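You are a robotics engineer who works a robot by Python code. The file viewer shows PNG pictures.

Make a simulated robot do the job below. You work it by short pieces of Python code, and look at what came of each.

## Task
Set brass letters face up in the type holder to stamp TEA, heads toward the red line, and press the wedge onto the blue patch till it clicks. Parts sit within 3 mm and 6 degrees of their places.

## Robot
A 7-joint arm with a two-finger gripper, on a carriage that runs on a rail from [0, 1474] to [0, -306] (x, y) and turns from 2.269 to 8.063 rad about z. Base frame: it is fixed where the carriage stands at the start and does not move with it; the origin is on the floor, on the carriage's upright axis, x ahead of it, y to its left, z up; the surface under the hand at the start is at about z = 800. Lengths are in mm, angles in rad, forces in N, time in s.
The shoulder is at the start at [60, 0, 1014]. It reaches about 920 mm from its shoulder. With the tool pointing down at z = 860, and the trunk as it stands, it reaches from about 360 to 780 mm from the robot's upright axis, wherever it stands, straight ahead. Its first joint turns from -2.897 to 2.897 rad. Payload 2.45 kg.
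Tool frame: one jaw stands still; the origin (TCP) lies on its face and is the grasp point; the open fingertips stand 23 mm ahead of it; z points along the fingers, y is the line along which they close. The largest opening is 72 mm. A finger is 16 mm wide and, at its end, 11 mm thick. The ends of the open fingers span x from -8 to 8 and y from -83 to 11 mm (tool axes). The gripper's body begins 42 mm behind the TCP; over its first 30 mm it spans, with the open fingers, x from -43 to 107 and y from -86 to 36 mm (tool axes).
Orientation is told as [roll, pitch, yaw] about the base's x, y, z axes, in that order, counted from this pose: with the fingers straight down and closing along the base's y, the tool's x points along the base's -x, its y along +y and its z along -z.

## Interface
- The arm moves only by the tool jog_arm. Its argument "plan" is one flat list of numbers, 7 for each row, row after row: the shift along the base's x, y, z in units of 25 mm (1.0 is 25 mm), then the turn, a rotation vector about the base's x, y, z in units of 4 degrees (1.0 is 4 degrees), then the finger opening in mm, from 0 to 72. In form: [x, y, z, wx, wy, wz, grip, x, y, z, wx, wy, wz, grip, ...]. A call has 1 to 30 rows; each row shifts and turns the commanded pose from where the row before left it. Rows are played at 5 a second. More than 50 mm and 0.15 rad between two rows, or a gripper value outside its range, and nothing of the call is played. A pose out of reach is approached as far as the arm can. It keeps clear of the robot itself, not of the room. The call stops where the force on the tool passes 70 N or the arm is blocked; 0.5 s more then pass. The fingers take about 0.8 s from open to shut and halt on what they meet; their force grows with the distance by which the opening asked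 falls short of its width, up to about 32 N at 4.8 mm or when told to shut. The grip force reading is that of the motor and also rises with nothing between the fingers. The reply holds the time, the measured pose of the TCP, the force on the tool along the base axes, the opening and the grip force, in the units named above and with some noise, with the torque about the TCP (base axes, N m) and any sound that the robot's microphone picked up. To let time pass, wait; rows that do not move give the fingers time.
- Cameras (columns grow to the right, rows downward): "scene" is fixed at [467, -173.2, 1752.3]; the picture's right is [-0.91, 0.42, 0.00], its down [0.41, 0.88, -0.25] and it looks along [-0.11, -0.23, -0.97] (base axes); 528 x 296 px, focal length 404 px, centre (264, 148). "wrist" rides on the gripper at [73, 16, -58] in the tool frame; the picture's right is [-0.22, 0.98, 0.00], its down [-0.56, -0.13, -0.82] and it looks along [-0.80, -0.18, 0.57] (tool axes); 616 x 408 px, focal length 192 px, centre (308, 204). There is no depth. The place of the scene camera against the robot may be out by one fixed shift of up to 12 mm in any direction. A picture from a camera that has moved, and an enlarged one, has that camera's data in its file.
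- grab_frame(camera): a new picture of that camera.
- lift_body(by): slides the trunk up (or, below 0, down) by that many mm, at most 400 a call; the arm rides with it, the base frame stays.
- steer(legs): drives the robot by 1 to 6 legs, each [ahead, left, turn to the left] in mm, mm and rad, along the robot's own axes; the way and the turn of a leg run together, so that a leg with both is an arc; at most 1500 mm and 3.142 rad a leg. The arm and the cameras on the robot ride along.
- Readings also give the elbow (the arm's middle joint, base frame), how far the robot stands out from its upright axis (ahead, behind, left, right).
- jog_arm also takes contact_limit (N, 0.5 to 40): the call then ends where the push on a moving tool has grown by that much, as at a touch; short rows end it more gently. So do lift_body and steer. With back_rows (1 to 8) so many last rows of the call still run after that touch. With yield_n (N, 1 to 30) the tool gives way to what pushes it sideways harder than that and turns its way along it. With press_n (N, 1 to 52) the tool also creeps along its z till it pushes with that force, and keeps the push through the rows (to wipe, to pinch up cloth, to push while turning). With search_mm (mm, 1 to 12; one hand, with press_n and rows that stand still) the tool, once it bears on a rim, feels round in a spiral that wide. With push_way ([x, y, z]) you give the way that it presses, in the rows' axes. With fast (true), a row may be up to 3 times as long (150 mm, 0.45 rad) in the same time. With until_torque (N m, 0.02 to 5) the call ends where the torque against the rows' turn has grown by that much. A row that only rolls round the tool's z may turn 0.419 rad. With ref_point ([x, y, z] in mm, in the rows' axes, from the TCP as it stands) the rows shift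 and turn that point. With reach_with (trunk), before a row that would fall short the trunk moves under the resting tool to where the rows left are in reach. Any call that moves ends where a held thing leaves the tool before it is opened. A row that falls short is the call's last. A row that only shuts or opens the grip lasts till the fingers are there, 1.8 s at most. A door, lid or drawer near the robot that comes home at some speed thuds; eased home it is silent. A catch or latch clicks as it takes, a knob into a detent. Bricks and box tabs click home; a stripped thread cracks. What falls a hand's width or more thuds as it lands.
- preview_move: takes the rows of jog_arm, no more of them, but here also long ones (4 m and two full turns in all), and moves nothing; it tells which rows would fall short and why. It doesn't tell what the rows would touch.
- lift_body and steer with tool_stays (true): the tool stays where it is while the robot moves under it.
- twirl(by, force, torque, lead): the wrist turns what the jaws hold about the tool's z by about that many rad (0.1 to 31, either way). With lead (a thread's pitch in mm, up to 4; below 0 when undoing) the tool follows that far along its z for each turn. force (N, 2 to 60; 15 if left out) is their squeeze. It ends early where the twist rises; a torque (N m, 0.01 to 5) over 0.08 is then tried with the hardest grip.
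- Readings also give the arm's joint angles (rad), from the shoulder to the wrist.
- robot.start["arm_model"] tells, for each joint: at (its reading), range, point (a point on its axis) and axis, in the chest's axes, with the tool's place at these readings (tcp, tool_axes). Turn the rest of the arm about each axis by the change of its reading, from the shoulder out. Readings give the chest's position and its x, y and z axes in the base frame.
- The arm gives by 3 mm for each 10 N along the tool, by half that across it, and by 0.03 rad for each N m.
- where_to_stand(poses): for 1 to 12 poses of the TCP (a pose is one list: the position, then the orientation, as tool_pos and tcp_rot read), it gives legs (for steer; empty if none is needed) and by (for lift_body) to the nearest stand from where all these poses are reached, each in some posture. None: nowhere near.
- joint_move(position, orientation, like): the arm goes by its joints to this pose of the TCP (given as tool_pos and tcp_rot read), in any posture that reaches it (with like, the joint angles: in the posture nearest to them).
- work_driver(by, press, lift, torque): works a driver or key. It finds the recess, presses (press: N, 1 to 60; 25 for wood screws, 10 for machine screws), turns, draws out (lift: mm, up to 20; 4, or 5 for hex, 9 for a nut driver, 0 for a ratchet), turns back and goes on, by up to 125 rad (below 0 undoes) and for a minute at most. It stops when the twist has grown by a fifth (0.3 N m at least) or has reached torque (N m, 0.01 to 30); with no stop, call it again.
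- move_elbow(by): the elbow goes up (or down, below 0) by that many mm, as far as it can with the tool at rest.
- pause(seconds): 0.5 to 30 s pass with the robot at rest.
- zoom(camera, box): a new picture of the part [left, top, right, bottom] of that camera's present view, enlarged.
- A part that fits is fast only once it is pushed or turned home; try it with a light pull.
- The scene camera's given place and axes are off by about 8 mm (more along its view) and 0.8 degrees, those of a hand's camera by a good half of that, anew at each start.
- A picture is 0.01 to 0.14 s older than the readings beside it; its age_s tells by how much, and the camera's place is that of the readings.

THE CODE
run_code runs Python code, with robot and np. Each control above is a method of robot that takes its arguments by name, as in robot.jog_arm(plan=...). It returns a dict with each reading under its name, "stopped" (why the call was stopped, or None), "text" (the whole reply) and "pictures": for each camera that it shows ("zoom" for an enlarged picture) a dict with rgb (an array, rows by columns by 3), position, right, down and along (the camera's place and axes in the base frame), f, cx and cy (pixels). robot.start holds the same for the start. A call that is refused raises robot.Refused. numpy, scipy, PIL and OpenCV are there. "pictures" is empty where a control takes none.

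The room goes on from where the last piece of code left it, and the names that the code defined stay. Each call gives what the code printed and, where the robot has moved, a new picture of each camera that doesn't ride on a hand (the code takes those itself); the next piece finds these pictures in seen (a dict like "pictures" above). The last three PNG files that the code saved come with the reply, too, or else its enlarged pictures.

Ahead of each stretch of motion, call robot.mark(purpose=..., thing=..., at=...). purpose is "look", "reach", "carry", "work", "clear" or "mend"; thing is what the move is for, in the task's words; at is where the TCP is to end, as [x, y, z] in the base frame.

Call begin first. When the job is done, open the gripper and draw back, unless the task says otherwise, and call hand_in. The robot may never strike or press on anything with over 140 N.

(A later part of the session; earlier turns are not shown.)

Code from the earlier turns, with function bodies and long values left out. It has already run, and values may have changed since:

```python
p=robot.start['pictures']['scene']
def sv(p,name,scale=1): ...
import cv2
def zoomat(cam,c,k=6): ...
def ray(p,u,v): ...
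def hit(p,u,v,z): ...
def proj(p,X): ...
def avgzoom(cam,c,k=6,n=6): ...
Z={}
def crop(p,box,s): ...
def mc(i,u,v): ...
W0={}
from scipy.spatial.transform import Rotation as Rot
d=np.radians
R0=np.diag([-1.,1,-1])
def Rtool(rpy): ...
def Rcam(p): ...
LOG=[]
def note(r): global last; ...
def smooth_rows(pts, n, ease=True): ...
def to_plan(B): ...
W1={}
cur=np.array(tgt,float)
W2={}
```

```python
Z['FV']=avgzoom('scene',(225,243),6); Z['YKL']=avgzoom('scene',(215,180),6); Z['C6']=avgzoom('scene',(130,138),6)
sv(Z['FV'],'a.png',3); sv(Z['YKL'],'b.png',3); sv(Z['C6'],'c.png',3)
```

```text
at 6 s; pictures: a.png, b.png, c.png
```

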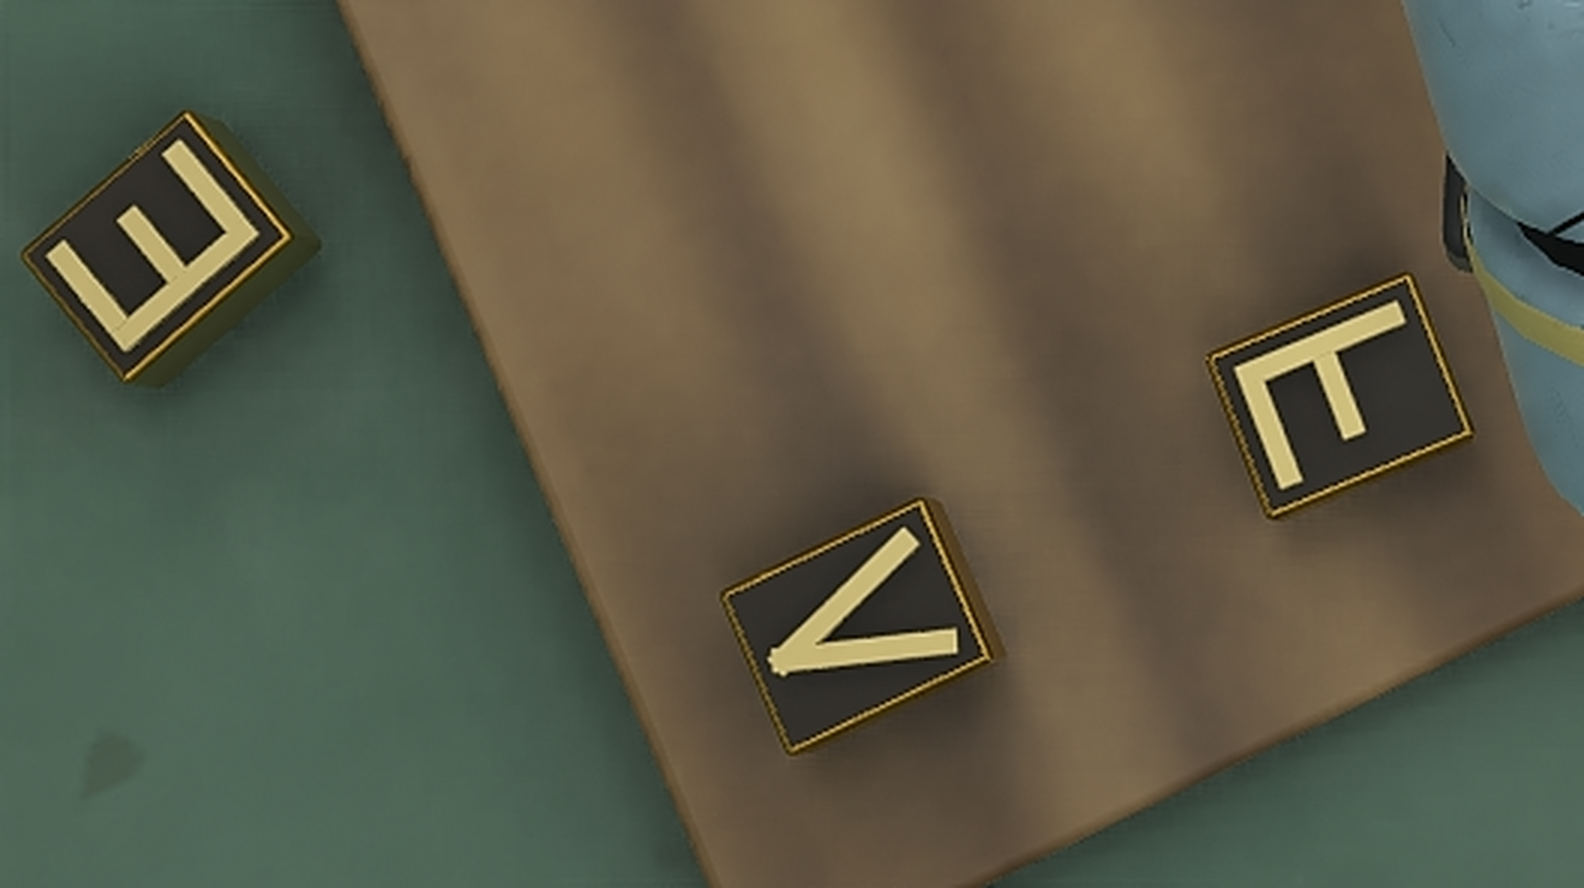

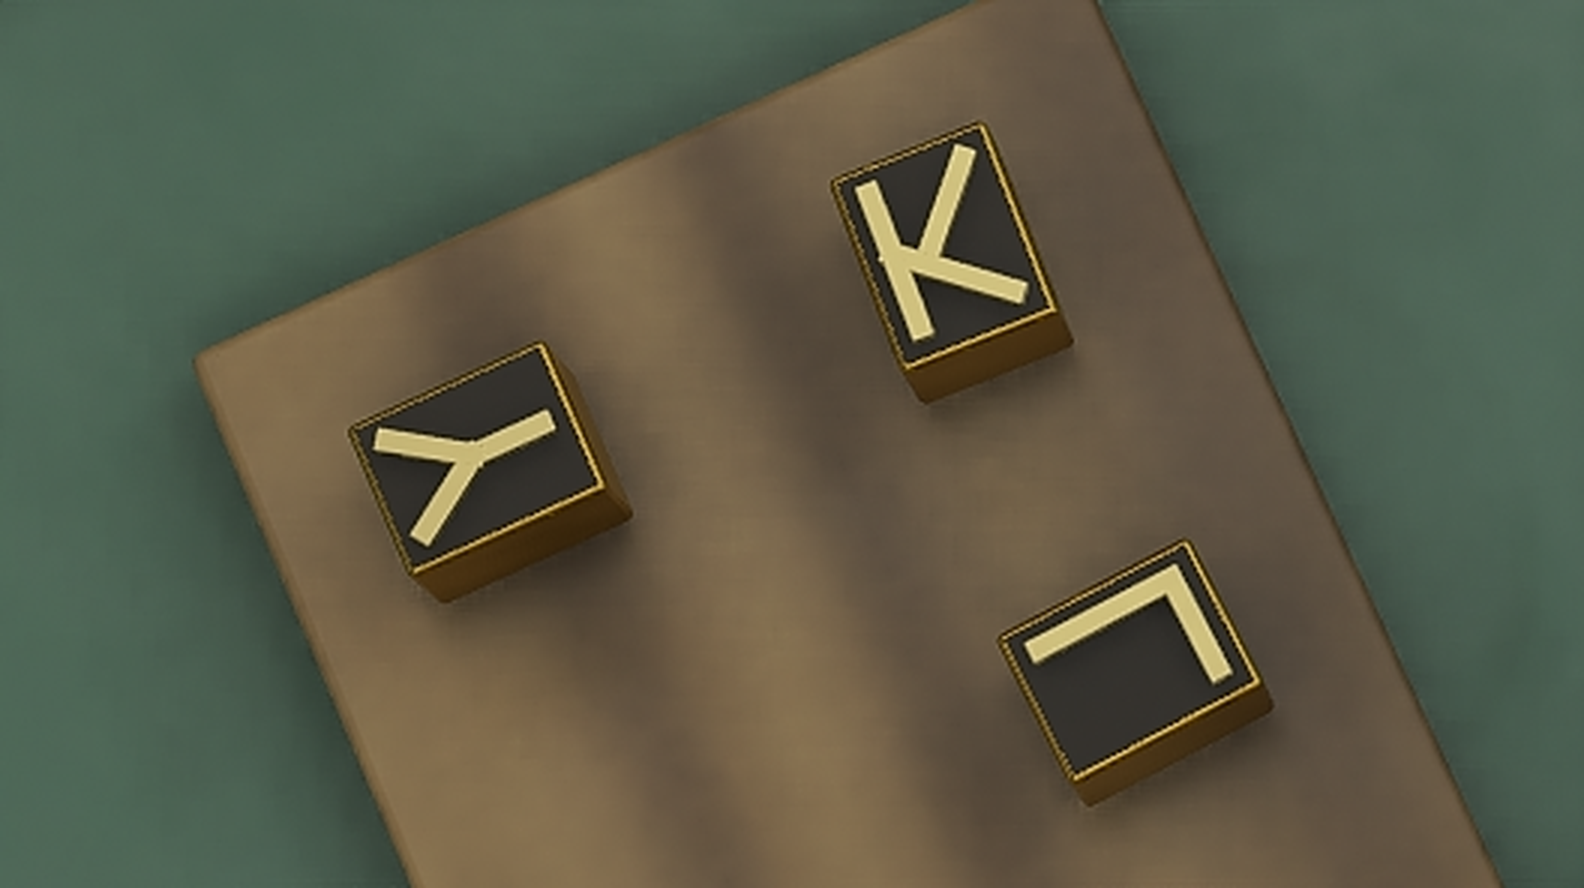

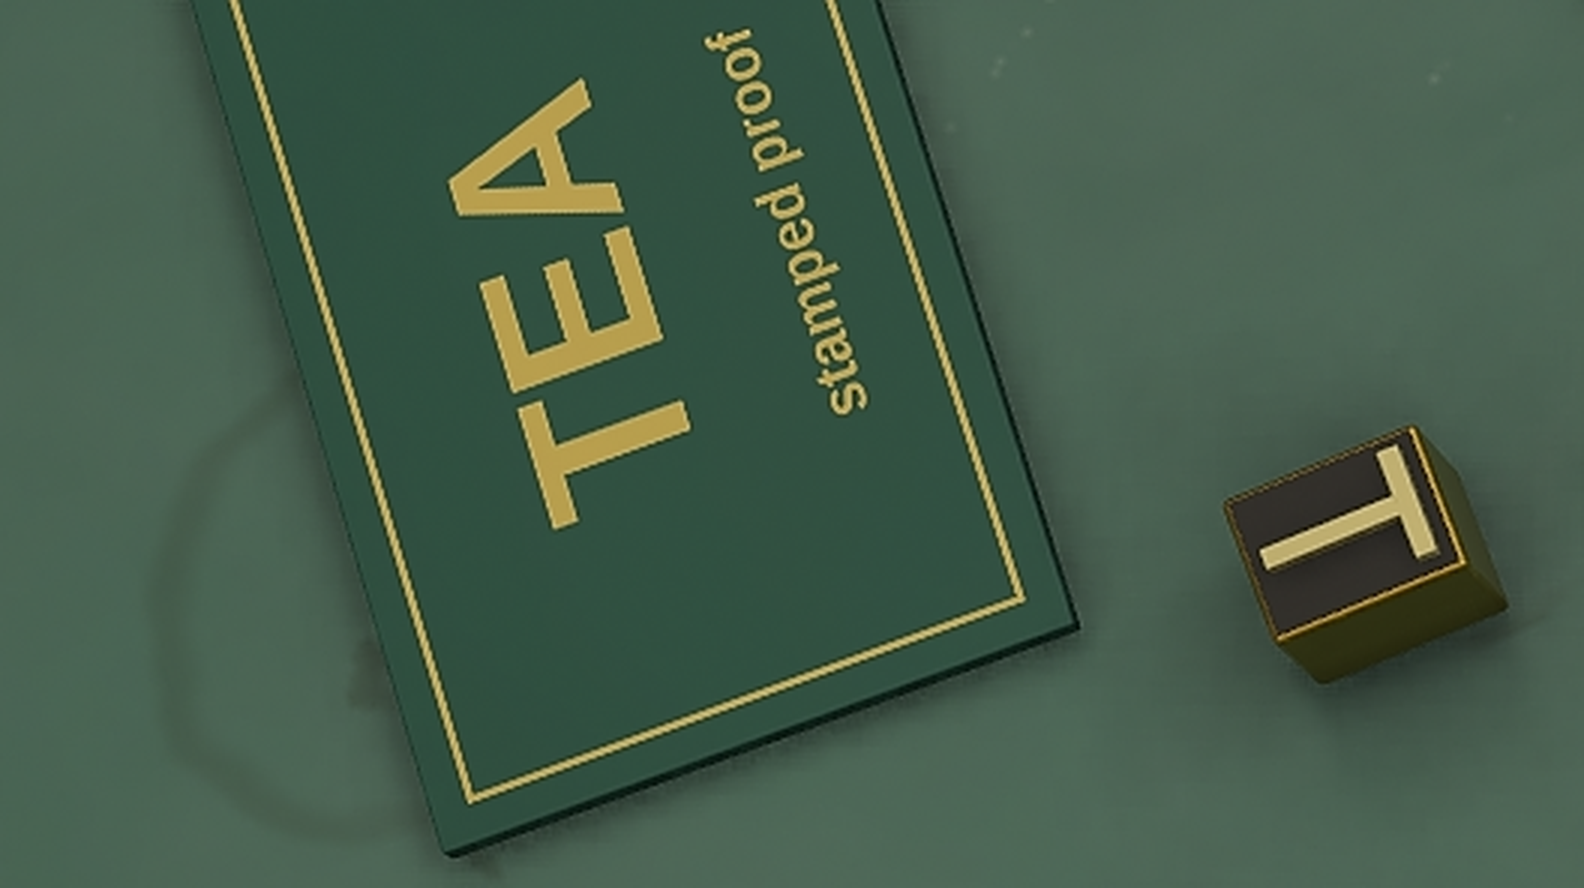

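```python
from scipy.optimize import least_squares
PAR={};PRI={}
def par(n,v,s=None):
    PAR[n]=np.atleast_1d(np.array(v,float))
    if s is not None: PRI[n]=(PAR[n].copy(),np.atleast_1d(np.array(s,float)))
RC0=Rcam(dict(right=[-0.2188,0.9758,-0.001],down=[-0.5584,-0.1263,-0.8199],along=[-0.8002,-0.1786,0.5725])); TC0=np.array([73.2,16.2,-58.4])
par('he',[0]*6,[5,5,5,.01,.01,.01]); par('sc',[0]*6,[12,12,15,.015,.015,.015])
par('zt',800,20); par('zb',808,20); par('dim',[27,21,24,0.8],[3,3,3,.5])
for n,v in dict(T=(584,-506,179),E=(600,-285,-163),A=(414,-222,61.6)).items(): par(n,v,[50,50,20])
for n,(u,v,a) in dict(Y=(198,182,0),K=(224,170,90),L=(233,193,0),F=(256,240,0),V=(229,253,180)).items():
    X=hit(p,u,v,833); par(n,[X[0],X[1],a],[50,50,20])
par('H',[457,-560,0.3,840],[50,50,10,30]); par('pk',[30,87,10],[5,5,5]); par('out',[46,103],[5,5]); par('red',[16.5,21.5,43],[3,3,3]); par('lab',[-45,-27,64,810],[10,10,10,20]); par('blue',-23,10)
par('fin',[0.3,7.8,23],[.4,.4,.4])
FREE={}
VIEW={}; OBS=[]
def addview(n,c,tool=None):
    # prior tool pose from the picture's camera data, averaged with other readings
    Rt=Rcam(c)@RC0.T; t=c['position']-Rt@TC0
    if tool is not None:
        t=(t+np.array(tool['tool_pos']))/2; Rt=Rot.from_matrix([Rt,Rtool(tool['tcp_rot'])]).mean().as_matrix()
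    VIEW[n]=(t,Rt); par('v_'+n,[0]*6,[.8,.8,.8,.002,.002,.002])
def toolpose(n,P=PAR):
    t,Rt=VIEW[n]; q=P['v_'+n]; return t+q[:3],cv2.Rodrigues(q[3:].copy())[0]@Rt
def handeye(P=PAR): return TC0+P['he'][:3],cv2.Rodrigues(P['he'][3:].copy())[0]@RC0
RS=Rcam(p)
def campose(n,P=PAR):
    if n=='scene': return p['position']+P['sc'][:3],cv2.Rodrigues(P['sc'][3:].copy())[0]@RS
    tc,Rc=handeye(P)
    if n=='tool': return tc,Rc
    t,Rt=toolpose(n,P); return t+Rt@tc,Rt@Rc
def pj(cp,pic,X):
    q=(np.asarray(X)-cp[0])@cp[1]; return np.stack([pic['cx']+pic['f']*q[...,0]/q[...,2],pic['cy']+pic['f']*q[...,1]/q[...,2]],-1)
def loc(q,a,b,z):
    c_,s_=np.cos(d(q[2])),np.sin(d(q[2])); return np.array([q[0]+c_*a-s_*b,q[1]+s_*a+c_*b,z])
SG=[(1,1),(1,-1),(-1,-1),(-1,1)]
def pt(key,P=PAR):
    k=key[0]
    if k=='free': return P[key[1]]
    if k in('d','b'):
        n=key[1]; sa,sb=SG[key[2]]; L,W,H,e=P['dim']
        z0=P['zt'][0] if n in('T','E','A') else (P['H'][3]-P['pk'][2] if len(n)>1 else P['zb'][0])
        if k=='d': return loc(P[n],sa*(L/2-e),sb*(W/2-e),z0+H)
        return loc(P[n],sa*(L/2-.2),sb*(W/2-.2),z0+.2)
    if k=='fin':
        b,hw,zz=P['fin']; y=b if key[1] is None else -key[1]-b
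        return np.array([key[2]*hw,y,zz-key[3]])
    sa,sb=SG[key[2]]; H=P['H']
    if k=='pk': return loc(H,sa*P['pk'][0]/2,sb*P['pk'][1]/2,H[3])
    if k=='fl': return loc(H,sa*(P['pk'][0]/2-P['bev'][0]),sb*(P['pk'][1]/2-P['bev'][0]),H[3]-P['pk'][2])
    if k=='blue': return loc(H,sa*(P['pk'][0]/2-P['bev'][0]),P['blue'][0],H[3]-P['pk'][2])
    if k=='out': return loc(H,sa*P['out'][0]/2,sb*P['out'][1]/2,H[3]-.2)
    if k=='red': return loc(H,P['red'][(sa+1)//2],sb*P['red'][2],H[3]+.1)
    if k=='lab': return loc(H,P['lab'][(sa+1)//2],sb*P['lab'][2],P['lab'][3])
par('bev',.6,.3)
def obs(view,pic,s,kind,name,uvs,sig=1.0):
    cp=campose(view); uv=np.array(uvs,float)/s
    C=np.array([pj(cp,pic,pt((kind,name,i))) for i in range(4)])
    import itertools
    best=min(itertools.permutations(range(4),len(uv)),key=lambda pm:(lambda E_:np.sum((E_-E_.mean(0))**2)+.05*np.sum(E_**2))(C[list(pm)]-uv))
    for i,u in zip(best,uv): OBS.append((view,pic,(kind,name,i),u,sig))
def obsf(view,pic,s,name,uv,sig=1.0):
    if name not in PAR: par(name,hit(pic,uv[0]/s,uv[1]/s,802),[100]*3)
    OBS.append((view,pic,('free',name),np.array(uv)/s,sig))
def obsl(view,pic,s,k1,k2,uvs,sig=1.0):
    for u in uvs: OBS.append((view,pic,('line',k1,k2),np.array(u)/s,sig))
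def res1(o,cp,P):
    view,pic,key,u,sig=o
    if key[0]=='line':
        a,b=pj(cp,pic,np.array([pt(key[1],P),pt(key[2],P)])); t=(b-a)/np.linalg.norm(b-a); return np.array([(t[0]*(u-a)[1]-t[1]*(u-a)[0])/sig])
    return (pj(cp,pic,pt(key,P))-u)/sig
def solve(names=None,show=True):
    names=names or list(PAR); sz=[len(PAR[n]) for n in names]; ix=np.cumsum([0]+sz)
    def unpack(x):
        P=dict(PAR); P.update({n:x[ix[i]:ix[i+1]] for i,n in enumerate(names)}); return P
    def f(x):
        P=unpack(x); cps={v:campose(v,P) for v in set(o[0] for o in OBS)}
        return np.concatenate([res1(o,cps[o[0]],P) for o in OBS]+[(P[n]-PRI[n][0])/PRI[n][1] for n in names if n in PRI])
    x0=np.concatenate([PAR[n] for n in names])
    S=least_squares(f,x0,x_scale='jac',loss='soft_l1',f_scale=2,max_nfev=30)
    PAR.update(unpack(S.x)); sd=np.sqrt(np.diag(np.linalg.pinv(S.jac.T@S.jac)))
    global SD; SD={n:sd[ix[i]:ix[i+1]] for i,n in enumerate(names)}
    print('rms',np.sqrt(np.mean(S.fun**2)))
    for o in OBS:
        e=res1(o,campose(o[0]),PAR)
        if np.abs(e).max()>2.5: print('  big',o[0],o[2],e)
    if show:
        for n in (names if show is True else show): print(n,np.round(PAR[n],4).tolist(),'+-',np.round(SD[n],3).tolist())
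addview('0',W0['E'],robot.start); addview('1',W1['H'],LOG[0][0]); addview('2',W2['A'],LOG[1][0])
S_='scene'
obs(S_,Z['FV'],3,'d','E',[(31,256),(186,119),(283,236),(126,374)],.6)
obs(S_,Z['FV'],3,'d','V',[(729,598),(920,506),(985,655),(792,747)],.6)
obs(S_,Z['FV'],3,'d','F',[(1214,360),(1406,281),(1466,431),(1275,511)],.6)
obs(S_,Z['YKL'],3,'d','Y',[(357,432),(540,349),(597,484),(415,568)],.6)
obs(S_,Z['YKL'],3,'d','K',[(839,185),(979,130),(1050,309),(909,364)],.6)
obs(S_,Z['YKL'],3,'d','L',[(1006,641),(1185,547),(1253,680),(1075,774)],.6)
obs(S_,Z['C6'],3,'d','T',[(1231,504),(1411,433),(1458,561),(1280,635)],.6)
obs(S_,Z['A'],1,'d','A',[mc(2,*u) for u in [(226,812),(433,825),(419,1097),(211,1085)]],.6)
for n,u in dict(c1=(1025,601),c2=(469,805),c3=(584,78),c4=(554,531)).items(): obsf(S_,Z['C6'],3,n,u,.6)
obs(S_,Z['H'],3,'red','',[(524,222),(558,208),(805,757),(770,772)],.6)
obs(S_,Z['H'],3,'lab','',[(806,10),(1317,806),(1199,859)],.6)
obs(S_,Z['H'],3,'out','',[(487,171),(806,36),(1112,698),(786,838)],1)
obs(S_,Z['H'],3,'pk','',[(570,201),(774,111),(1026,666),(821,756)],.8)
obsl(S_,Z['H'],3,('blue','',0),('blue','',2),[(646,350),(836,269)],.6)
obsl(S_,Z['H'],3,('fl','',1),('fl','',2),[(590,228),(780,146)],1)
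obs('2',W2['A'],2,'d','A',[(380,402),(767,327),(822,568),(470,625)]); obs('2',W2['A'],2,'b','A',[(394,183),(773,107)],2)
obs('2',W2['FV'],2,'d','F',[(333,366),(534,270),(657,420)]); obs('2',W2['FV'],2,'b','F',[(303,178),(503,76)],2)
obs('2',W2['FV'],2,'d','V',[(657,659),(830,594),(921,686),(756,743)]); obs('2',W2['FV'],2,'b','V',[(614,487),(788,415)],2)
obs('2',W2['LY'],2,'d','L',[(430,358),(543,293),(745,378)]); obs('2',W2['LY'],2,'b','L',[(452,163),(569,91),(767,190)],2)
obs('2',W2['LY'],2,'d','Y',[(557,667),(654,632),(799,684)]); obs('2',W2['LY'],2,'b','Y',[(569,508),(669,463),(813,524)],2)
obs('2',W2['LY'],2,'b','T',[(333,715),(407,688),(522,728)],2)
obs('2',W2['W'],2,'lab','',[(897,326),(1037,368),(699,601),(576,573)]); obs('2',W2['W'],2,'out','',[(931,594),(672,745)],2)
obs('1',W1['T'],2,'d','T',[(520,143),(628,119),(734,271),(631,292)]); obs('1',W1['T'],2,'b','T',[(567,65),(679,40),(783,201)],2)
for n,u in dict(c1=(765,404),c2=(984,736),c3=(442,623),c4=(782,673)).items(): obsf('1',W1['T'],2,n,u)
obs('1',W1['E'],2,'d','E',[(529,405),(639,336),(724,491),(615,554)]); obs('1',W1['E'],2,'b','E',[(528,330),(645,258)],2)
obs('1',W1['V'],2,'d','V',[(531,336),(699,288),(707,552),(550,594)]); obs('1',W1['V'],2,'b','V',[(506,271),(682,220)],2)
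obs('1',W1['Y'],2,'d','K',[(339,64),(518,17),(598,218),(431,258)]); obs('1',W1['Y'],2,'d','Y',[(627,607),(740,574),(820,753),(716,779)])
obs('1',W1['H'],2,'red','',[(474,678),(1017,495),(1056,544),(517,722)]); obs('1',W1['H'],2,'pk','',[(156,365),(746,142),(1007,473),(455,661)],1.5)
obs('1',W1['H'],2,'out','',[(8,290),(724,12),(1133,541),(486,755)],2)
obsl('1',W1['H'],2,('blue','',0),('blue','',2),[(623,587),(358,303)]); obsl('1',W1['H'],2,('fl','',1),('fl','',2),[(503,628),(232,351)],2)
obs('0',W0['E'],2,'d','E',[(492,416),(569,361),(701,492),(625,543)]); obs('0',W0['T'],2,'d','T',[(465,272),(555,253),(701,380),(613,398)])
for n,u in dict(c1=(811,482),c2=(1117,767),c3=(582,670),c4=(912,714)).items(): obsf('0',W0['T'],2,n,u)
obs('0',W0['H'],2,'lab','',[(161,245)]); obs('0',W0['H'],2,'red','',[(250,582),(282,607)])
obs('0',W0['H'],2,'d','K',[(660,353),(772,325),(879,451),(775,476)]); obs('0',W0['H'],2,'d','L',[(906,250),(988,212),(1124,382),(1052,415)])
for pic,key,u in [(W0['Ff'],('fin',None,1,0),(458,146)),(W0['Fm'],('fin',72.05,1,0),(688,124)),(W0['Fm'],('fin',72.05,-1,0),(846,288)),(W2['Fm'],('fin',44.1,1,0),(660,107)),(W2['Fm'],('fin',44.1,-1,0),(786,280))]:
    OBS.append(('tool',pic,key,np.array(u)/2,2))
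obsl('tool',W0['Fm'],2,('fin',72.05,-1,0),('fin',72.05,-1,30),[(668,816)],3); obsl('tool',W2['Fm'],2,('fin',44.1,-1,0),('fin',44.1,-1,30),[(676,816)],3); obsl('tool',W0['Ff'],2,('fin',None,1,0),('fin',None,1,30),[(468,816)],3)
import time; t0=time.time(); solve(); print(time.time()-t0)
```

```text
rms 9.036060548967049
  big 2 ('b', 'A', 2) [27.85 44.27]
  big 2 ('b', 'A', 1) [ 2.91 50.1 ]
  big 2 ('b', 'F', 1) [34.32 24.21]
  big 2 ('b', 'F', 0) [19.79 32.49]
  big 2 ('b', 'V', 3) [25.39 13.98]
  big 2 ('b', 'V', 2) [13.   19.25]
  big 2 ('b', 'L', 2) [ 8.9  -6.26]
  big 2 ('b', 'L', 3) [ 1.87 -3.18]
  big 2 ('b', 'L', 0) [-7.19 -7.54]
  big 2 ('b', 'Y', 2) [ 6.87 -6.5 ]
  big 2 ('b', 'Y', 3) [ 1.04 -3.78]
  big 2 ('b', 'Y', 0) [-5.69 -6.18]
  big 2 ('b', 'T', 0) [ 5.62 -4.64]
  big 2 ('b', 'T', 1) [ 0.93 -3.08]
  big 2 ('b', 'T', 2) [-3.87 -4.86]
  big 2 ('out', '', 0) [85.   19.93]
  big 2 ('out', '', 1) [78.25 15.12]
  big 1 ('b', 'T', 0) [ 7.76 -0.1 ]
  big 1 ('b', 'T', 2) [-3.28 -6.48]
  big 1 ('b', 'E', 3) [23.6 30.7]
  big 1 ('b', 'E', 2) [15.91 35.85]
  big 1 ('b', 'V', 3) [ 9.34 56.45]
  big 1 ('b', 'V', 2) [-3.82 60.8 ]
  big 0 ('d', 'K', 2) [-2.58 -0.6 ]
he [13.6236, -0.5517, -8.3132, 0.0001, -0.0045, -0.0019] +- [0.711, 0.427, 0.798, 0.002, 0.002, 0.003]
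sc [4.397, 2.8811, 14.09, -0.0026, -0.0114, -0.0018] +- [3.839, 3.745, 2.592, 0.004, 0.004, 0.003]
zt [795.4935] +- [1.615]
zb [807.4405] +- [1.583]
dim [22.8873, 16.8471, 28.2475, -1.5029] +- [0.729, 0.73, 0.701, 0.363]
T [600.7562, -512.2134, 178.657] +- [1.437, 1.84, 0.375]
E [617.0964, -286.8246, -163.1948] +- [1.151, 1.14, 0.356]
A [428.5107, -222.1491, 61.2888] +- [0.888, 0.833, 0.317]
Y [554.309, -386.0652, 0.2856] +- [1.109, 1.286, 0.379]
K [488.2157, -386.1021, 87.3665] +- [1.023, 1.222, 0.324]
L [488.0684, -326.155, 3.3] +- [0.944, 1.056, 0.377]
F [487.6512, -205.9744, -2.6907] +- [0.917, 0.804, 0.373]
V [553.8055, -205.8193, 180.219] +- [1.007, 0.881, 0.315]
H [471.482, -567.3164, 0.1368, 838.3923] +- [1.428, 1.953, 0.207, 1.408]
pk [30.2735, 89.1494, 9.924] +- [0.221, 0.529, 0.462]
out [47.5034, 106.5676] +- [0.311, 0.648]
red [17.0664, 22.064, 43.8782] +- [0.136, 0.15, 0.241]
lab [-43.6772, -25.8281, 70.104, 810.7401] +- [0.281, 0.199, 0.365, 1.437]
blue [-23.8362] +- [0.352]
fin [0.5491, 7.5684, 23.0492] +- [0.213, 0.133, 0.4]
bev [0.5389] +- [0.259]
v_0 [-0.4061, -0.5414, 0.1554, -0.0011, -0.0006, 0.0011] +- [0.673, 0.657, 0.639, 0.001, 0.002, 0.001]
v_1 [-0.6918, -0.1006, 0.1482, 0.0, -0.0011, -0.0007] +- [0.69, 0.617, 0.602, 0.001, 0.002, 0.001]
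v_2 [1.219, 0.6593, -0.3383, 0.0019, 0.0009, -0.0001] +- [0.766, 0.652, 0.731, 0.002, 0.002, 0.001]
c1 [647.0649, -529.1329, 803.4612] +- [1.601, 2.086, 1.655]
c2 [725.8124, -533.8885, 804.91] +- [1.826, 2.261, 1.708]
c3 [676.5954, -626.7317, 803.2634] +- [1.896, 2.606, 1.705]
c4 [702.3531, -565.8998, 804.2413] +- [1.823, 2.355, 1.697]
5.261945486068726
at 6 s; pictures: none, as the robot has not moved
```

```python
def reassign():
    for j,o in enumerate(OBS):
        view,pic,key,u,sig=o
        if key[0] in('d','b','out','pk','red','lab'):
            cp=campose(view); i=int(np.argmin([np.linalg.norm(pj(cp,pic,pt((key[0],key[1],i)))-u) for i in range(4)]))
            OBS[j]=(view,pic,(key[0],key[1],i),u,sig)
PAR['dim']=np.array([27.4,21.4,24,.8]); PAR['zt']=np.array([799.7]); PAR['zb']=np.array([811.])
reassign(); solve()
```

```text
rms 0.45862919945856884
he [13.1016, -0.4091, -8.0899, 0.0022, -0.0024, -0.0005] +- [0.697, 0.418, 0.781, 0.002, 0.002, 0.003]
sc [5.9486, 2.8256, 13.7595, -0.0032, -0.0094, -0.0032] +- [3.602, 3.482, 2.509, 0.004, 0.004, 0.003]
zt [799.4633] +- [1.428]
zb [811.4223] +- [1.387]
dim [27.8854, 21.8199, 24.0322, 0.9883] +- [0.191, 0.183, 0.195, 0.083]
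T [599.89, -512.9814, 178.5146] +- [1.373, 1.77, 0.365]
E [616.5037, -287.5179, -163.2228] +- [1.09, 1.106, 0.347]
A [428.1104, -222.7623, 61.3012] +- [0.801, 0.81, 0.303]
Y [553.629, -386.7701, 0.2441] +- [1.046, 1.245, 0.37]
K [487.5587, -386.7831, 87.323] +- [0.953, 1.184, 0.321]
L [487.467, -326.79, 3.1847] +- [0.872, 1.026, 0.361]
F [487.2845, -206.5699, -2.672] +- [0.844, 0.784, 0.354]
V [553.3568, -206.5083, 180.1656] +- [0.944, 0.858, 0.301]
H [470.6319, -567.4252, 0.063, 839.3995] +- [1.356, 1.856, 0.202, 1.343]
pk [30.2516, 89.1036, 9.841] +- [0.219, 0.502, 0.458]
out [47.686, 106.538] +- [0.292, 0.613]
red [17.0027, 21.9918, 43.8813] +- [0.133, 0.145, 0.229]
lab [-43.894, -25.9994, 70.0986, 811.7119] +- [0.258, 0.185, 0.343, 1.392]
blue [-23.8039] +- [0.347]
fin [0.4995, 7.56, 23.0519] +- [0.211, 0.133, 0.4]
bev [0.5502] +- [0.258]
v_0 [-0.1629, -0.4819, 0.046, -0.0005, 0.0001, 0.001] +- [0.642, 0.644, 0.632, 0.001, 0.001, 0.001]
v_1 [-0.4586, -0.0218, 0.1084, 0.0, 0.0005, -0.0004] +- [0.643, 0.608, 0.595, 0.001, 0.002, 0.001]
v_2 [0.5727, 0.5047, -0.1986, -0.0001, -0.0004, -0.0002] +- [0.659, 0.631, 0.714, 0.001, 0.002, 0.001]
c1 [646.0592, -529.8569, 803.3851] +- [1.534, 2.003, 1.617]
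c2 [724.8076, -534.7568, 804.5541] +- [1.757, 2.175, 1.669]
c3 [675.4055, -627.372, 803.358] +- [1.824, 2.493, 1.662]
c4 [701.2802, -566.682, 804.0668] +- [1.753, 2.262, 1.659]
at 6 s; pictures: none, as the robot has not moved
```

```python
def rpy(Rt): return Rot.from_matrix(Rt@R0).as_euler('xyz')
def move(t,Rt,ctrl,n,extra=(),lvl=True,**kw):
    # from tool pose (t,Rt) along a Bezier with control points ctrl [x,y,z,yawdeg,grip]; extra: further single rows
    a=rpy(Rt); B=smooth_rows([list(t)+[np.degrees(a[2]),GRIP]]+ctrl,n)
    if len(extra): B=np.vstack([B,np.array(extra,float)])
    return play(B,Rt if lvl else None,n,**kw)
def play(B,Rt=None,n=None,**kw):
    global GRIP,cur
    pl=np.array(to_plan(B)).reshape(-1,7); n=n or len(pl)
    if Rt is not None:
        w=np.cross(Rt[:,2],[0,0,-1.])
        for i in range(n):
            pl[i,3:5]+=np.degrees(Rot.from_euler('z',d(B[i,3]-B[0,3])).apply(w))[:2]/4/n
    r=robot.jog_arm(plan=[float(x) for x in pl.ravel()],**kw); GRIP=B[-1,4]; cur=B[-1].copy()
    c=note(r); return r,c
def note(r):
    global last
    last=r
    c=robot.grab_frame(camera='wrist')['pictures']['wrist']; LOG.append((r,c))
    skip=('elbow','trunk','robot x','stands','chest','joints allow')
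    print(r['stopped'],'|','; '.join(l for l in r['text'].split('\n') if not l.startswith(skip)))
    return c
GRIP=44
t,Rt=toolpose('2'); print(t,np.degrees(rpy(Rt)))
yaw=PAR['A'][2]-90; zg=PAR['zt'][0]+35.5
g=loc(PAR['A'],15.2,0,zg); g1=loc(PAR['A'],19,0,zg+22)
print(g)
robot.mark(purpose='reach',thing='brass letter A',at=g.tolist())
r,c=move(t,Rt,[list(g1)+[yaw,44],list(g1)+[yaw,44],list(g)+[yaw,44]],7)
W3={'A':avgzoom('wrist',(290,152),6,3),'FV':avgzoom('wrist',(365,235),4,3)}; r3=r
addview('3',W3['A'],r3)
sv(W3['A'],'a.png',2); sv(W3['FV'],'b.png',2)
```

```text
[ 423.66 -203.19  884.58] [  0.24  -0.03 -28.18]
[ 435.41 -209.43  834.96]
None | time_s: 7.3; tool_pos: [435.3, -210.5, 835.3]; tcp_rot: [-0.006, 0.001, -0.504]; ft_force: [1.1, 0.3, -0.2]; ft_torque: [0.01, -0.02, 0.0]; grip_width: 44.2; grip_force: 0.0; joint angles: [0.009, 0.613, -0.024, 2.302, -0.026, 0.265, 0.37]
at 7 s; pictures: scene, a.png, b.png
```

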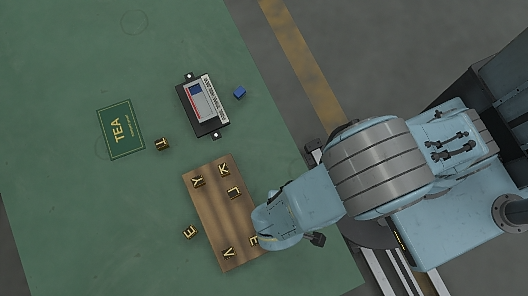

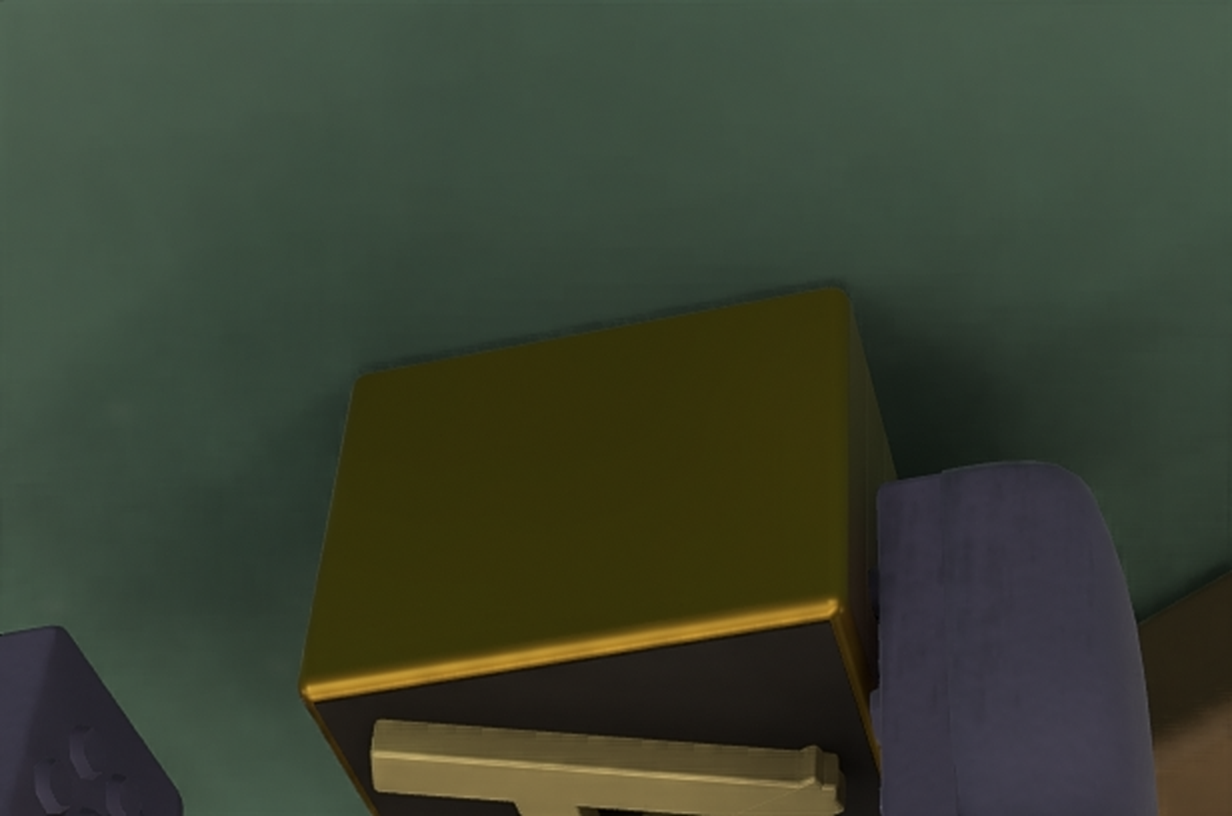

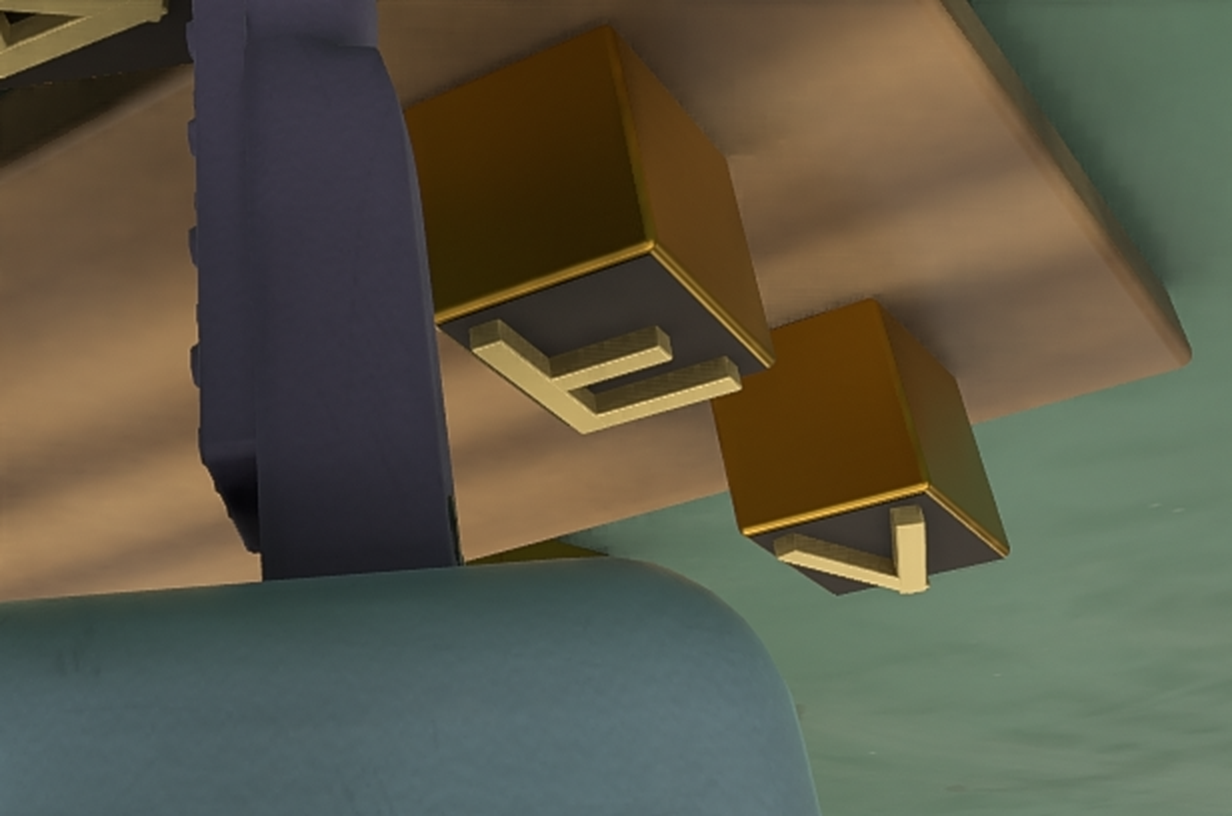

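```python
def obs(view,pic,s,kind,name,uvs,sig=1.0):
    cp=campose(view)
    for u in np.array(uvs,float)/s:
        i=int(np.argmin([np.linalg.norm(pj(cp,pic,pt((kind,name,i)))-u) for i in range(4)]))
        OBS.append((view,pic,(kind,name,i),u,sig))
obs('3',W3['A'],2,'d','A',[(315,703),(831,619)]); obs('3',W3['A'],2,'b','A',[(355,376),(847,285)],2)
obs('3',W3['FV'],2,'d','F',[(440,327),(650,253),(768,368)]); obs('3',W3['FV'],2,'b','F',[(611,24)],2)
obs('3',W3['FV'],2,'d','V',[(747,537),(925,492),(1004,557),(838,595)]); obs('3',W3['FV'],2,'b','V',[(876,297)],2)
solve(show=['he','zt','dim','A','v_3'])
t,Rt=toolpose('3'); print(t,np.degrees(rpy(Rt)))
q=Rt.T@(loc(PAR['A'],0,0,PAR['zt'][0])-t); print('A bottom centre in tool',q)
assert abs(q[0])<1.5 and 34.3<q[2]<37.5
r,c=play(np.array([cur,list(cur[:4])+[21]]))
HA0=avgzoom('wrist',(290,170),6,3); sv(HA0,'a.png',2)
```

```text
rms 0.4636479462103942
he [13.1902, -0.4253, -8.1242, 0.002, -0.0027, -0.0008] +- [0.673, 0.412, 0.767, 0.002, 0.002, 0.003]
zt [799.936] +- [1.156]
dim [27.8891, 21.8204, 23.9063, 0.9891] +- [0.164, 0.159, 0.16, 0.071]
A [428.1054, -222.6921, 61.368] +- [0.69, 0.734, 0.272]
v_3 [-0.0054, 0.0929, -0.2028, 0.0005, -0.0005, 0.0007] +- [0.519, 0.499, 0.587, 0.002, 0.002, 0.001]
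[ 435.1  -210.15  835.14] [ -0.29   0.05 -28.74]
A bottom centre in tool [  0.07 -14.18  35.28]
None | time_s: 8.5; tool_pos: [435.0, -210.6, 835.6]; tcp_rot: [-0.006, -0.001, -0.504]; ft_force: [0.2, -0.6, -0.4]; mean force: [-0.38, -0.06, 0.15]; ft_torque: [-0.01, 0.0, 0.01]; grip_width: 27.0; grip_force: 30.6; joint angles: [0.009, 0.611, -0.024, 2.302, -0.026, 0.265, 0.37]
at 9 s; pictures: scene, a.png
```

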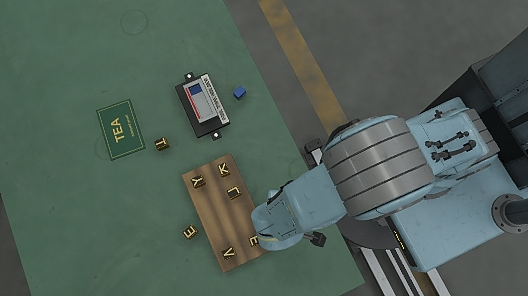

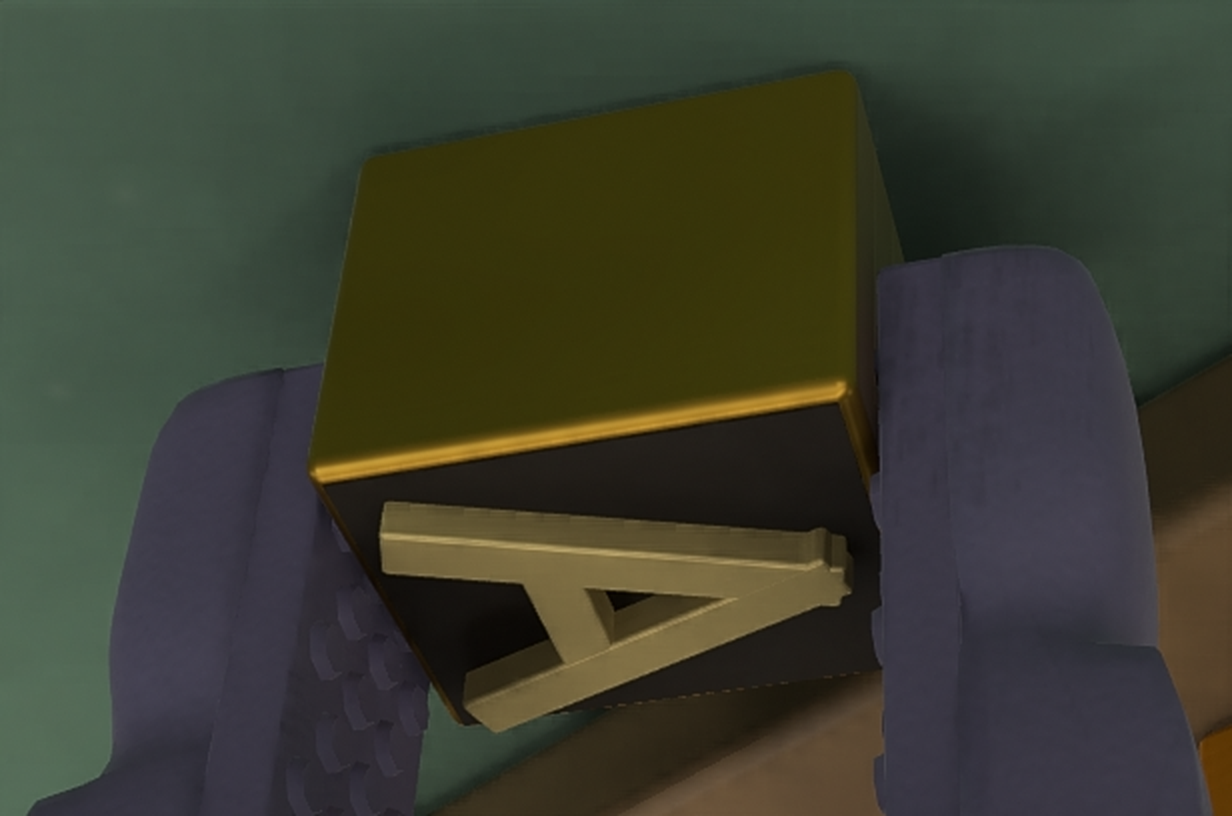

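```python
yaw=PAR['H'][2]-90
g=loc(PAR['H'],13.6,32,884)
robot.mark(purpose='carry',thing='brass letter A',at=[g[0],g[1],865.3])
r4,c=move(t,Rt,[[t[0],t[1],940,-28.7,21],[g[0],g[1],955,yaw,21],list(g)+[yaw,21]],18)
addview('4',c,r4)
W4={'A':avgzoom('wrist',(290,170),6,3),'H':avgzoom('wrist',(290,185),3,3)}
sv(c,'a.png',2); sv(W4['A'],'b.png',2); sv(W4['H'],'c.png',2)
```

```text
None | time_s: 12.4; tool_pos: [484.2, -534.5, 883.6]; tcp_rot: [0.003, -0.001, -1.578]; ft_force: [0.1, -0.1, -1.2]; ft_torque: [-0.02, 0.0, -0.01]; grip_width: 27.0; grip_force: 30.9; joint angles: [0.475, 0.759, -0.297, 1.698, 0.089, 0.846, 0.429]
at 12 s; pictures: scene, a.png, b.png, c.png
```

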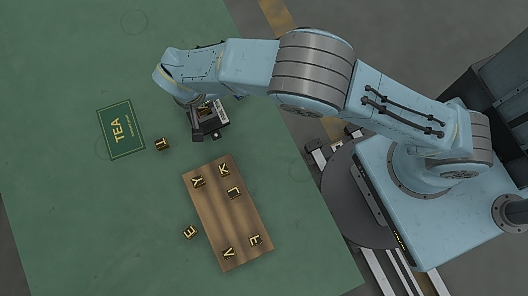

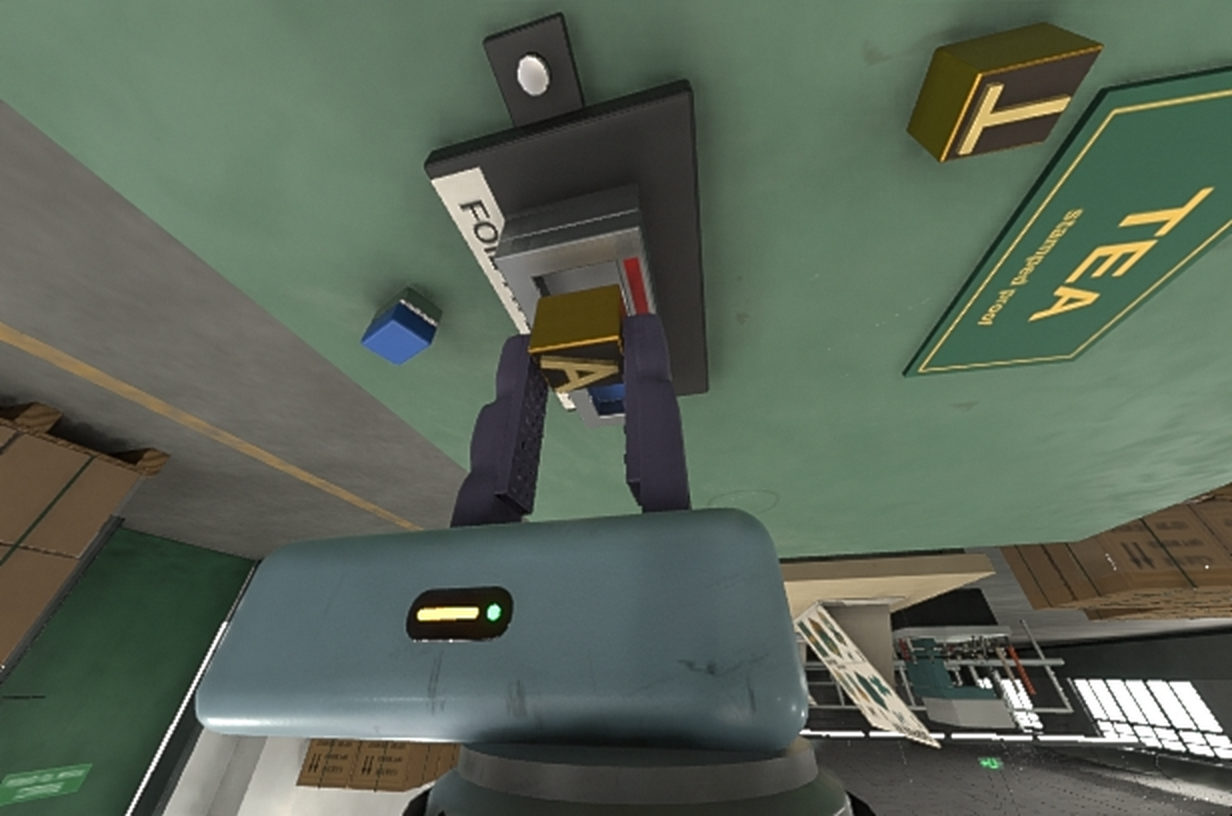

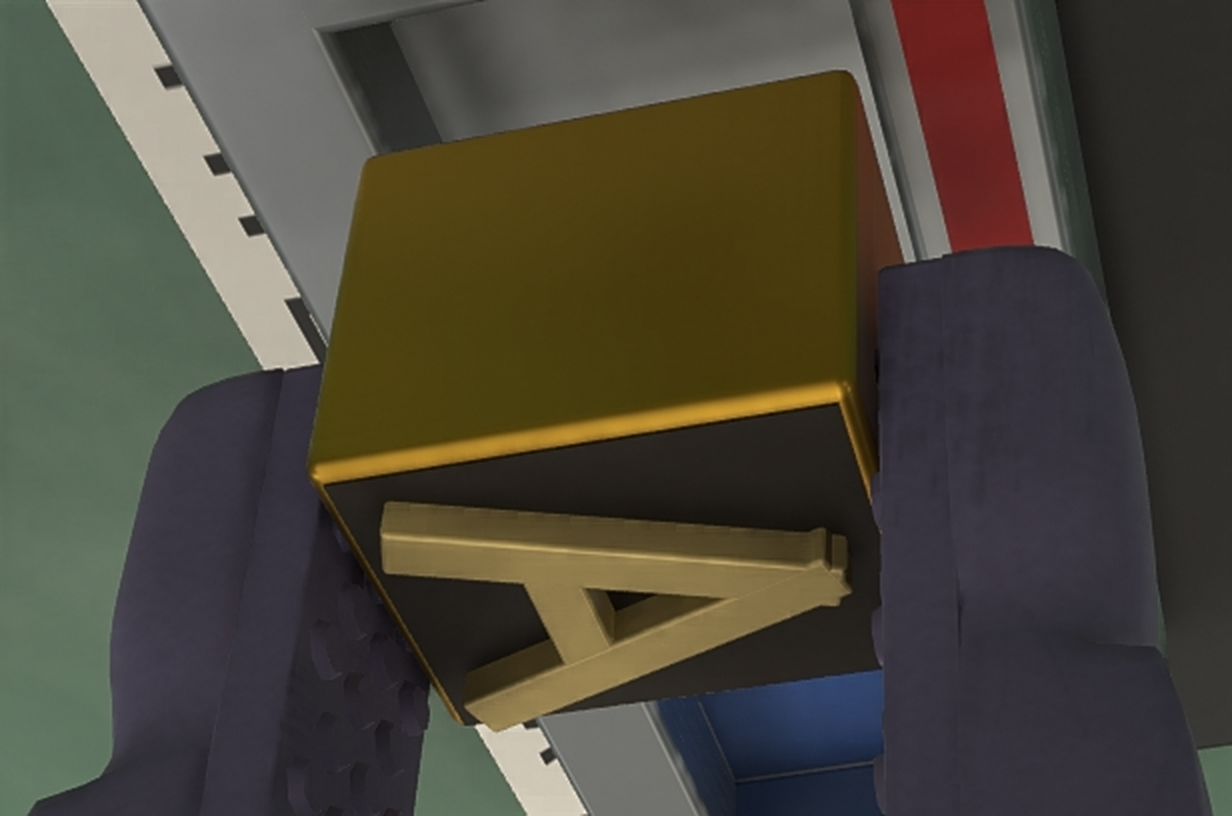

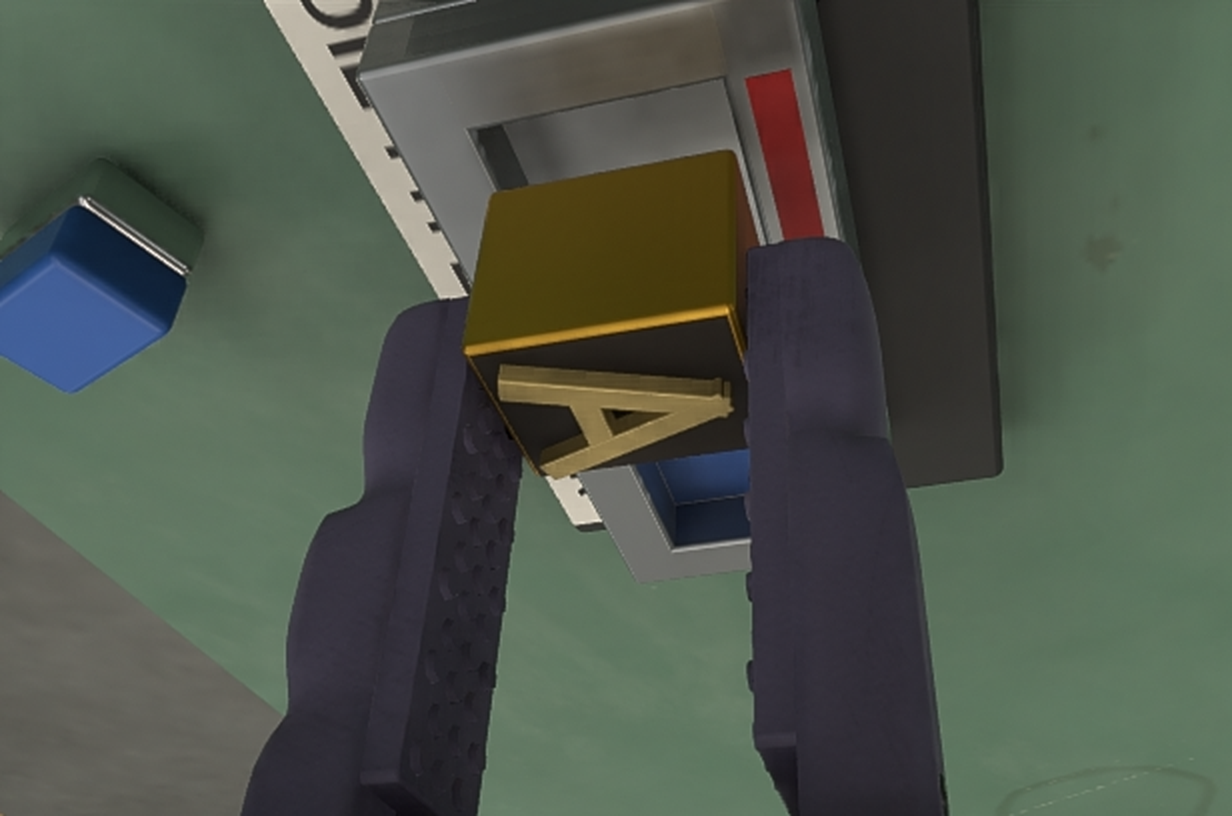

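```python
W4['R']=avgzoom('wrist',(280,113),5,3); W4['T']=avgzoom('wrist',(520,60),3.5,3); W4['W']=avgzoom('wrist',(200,163),6,3)
sv(W4['R'],'a.png',2); sv(W4['T'],'b.png',2); sv(W4['W'],'c.png',2)
```

```text
at 12 s; pictures: a.png, b.png, c.png
```

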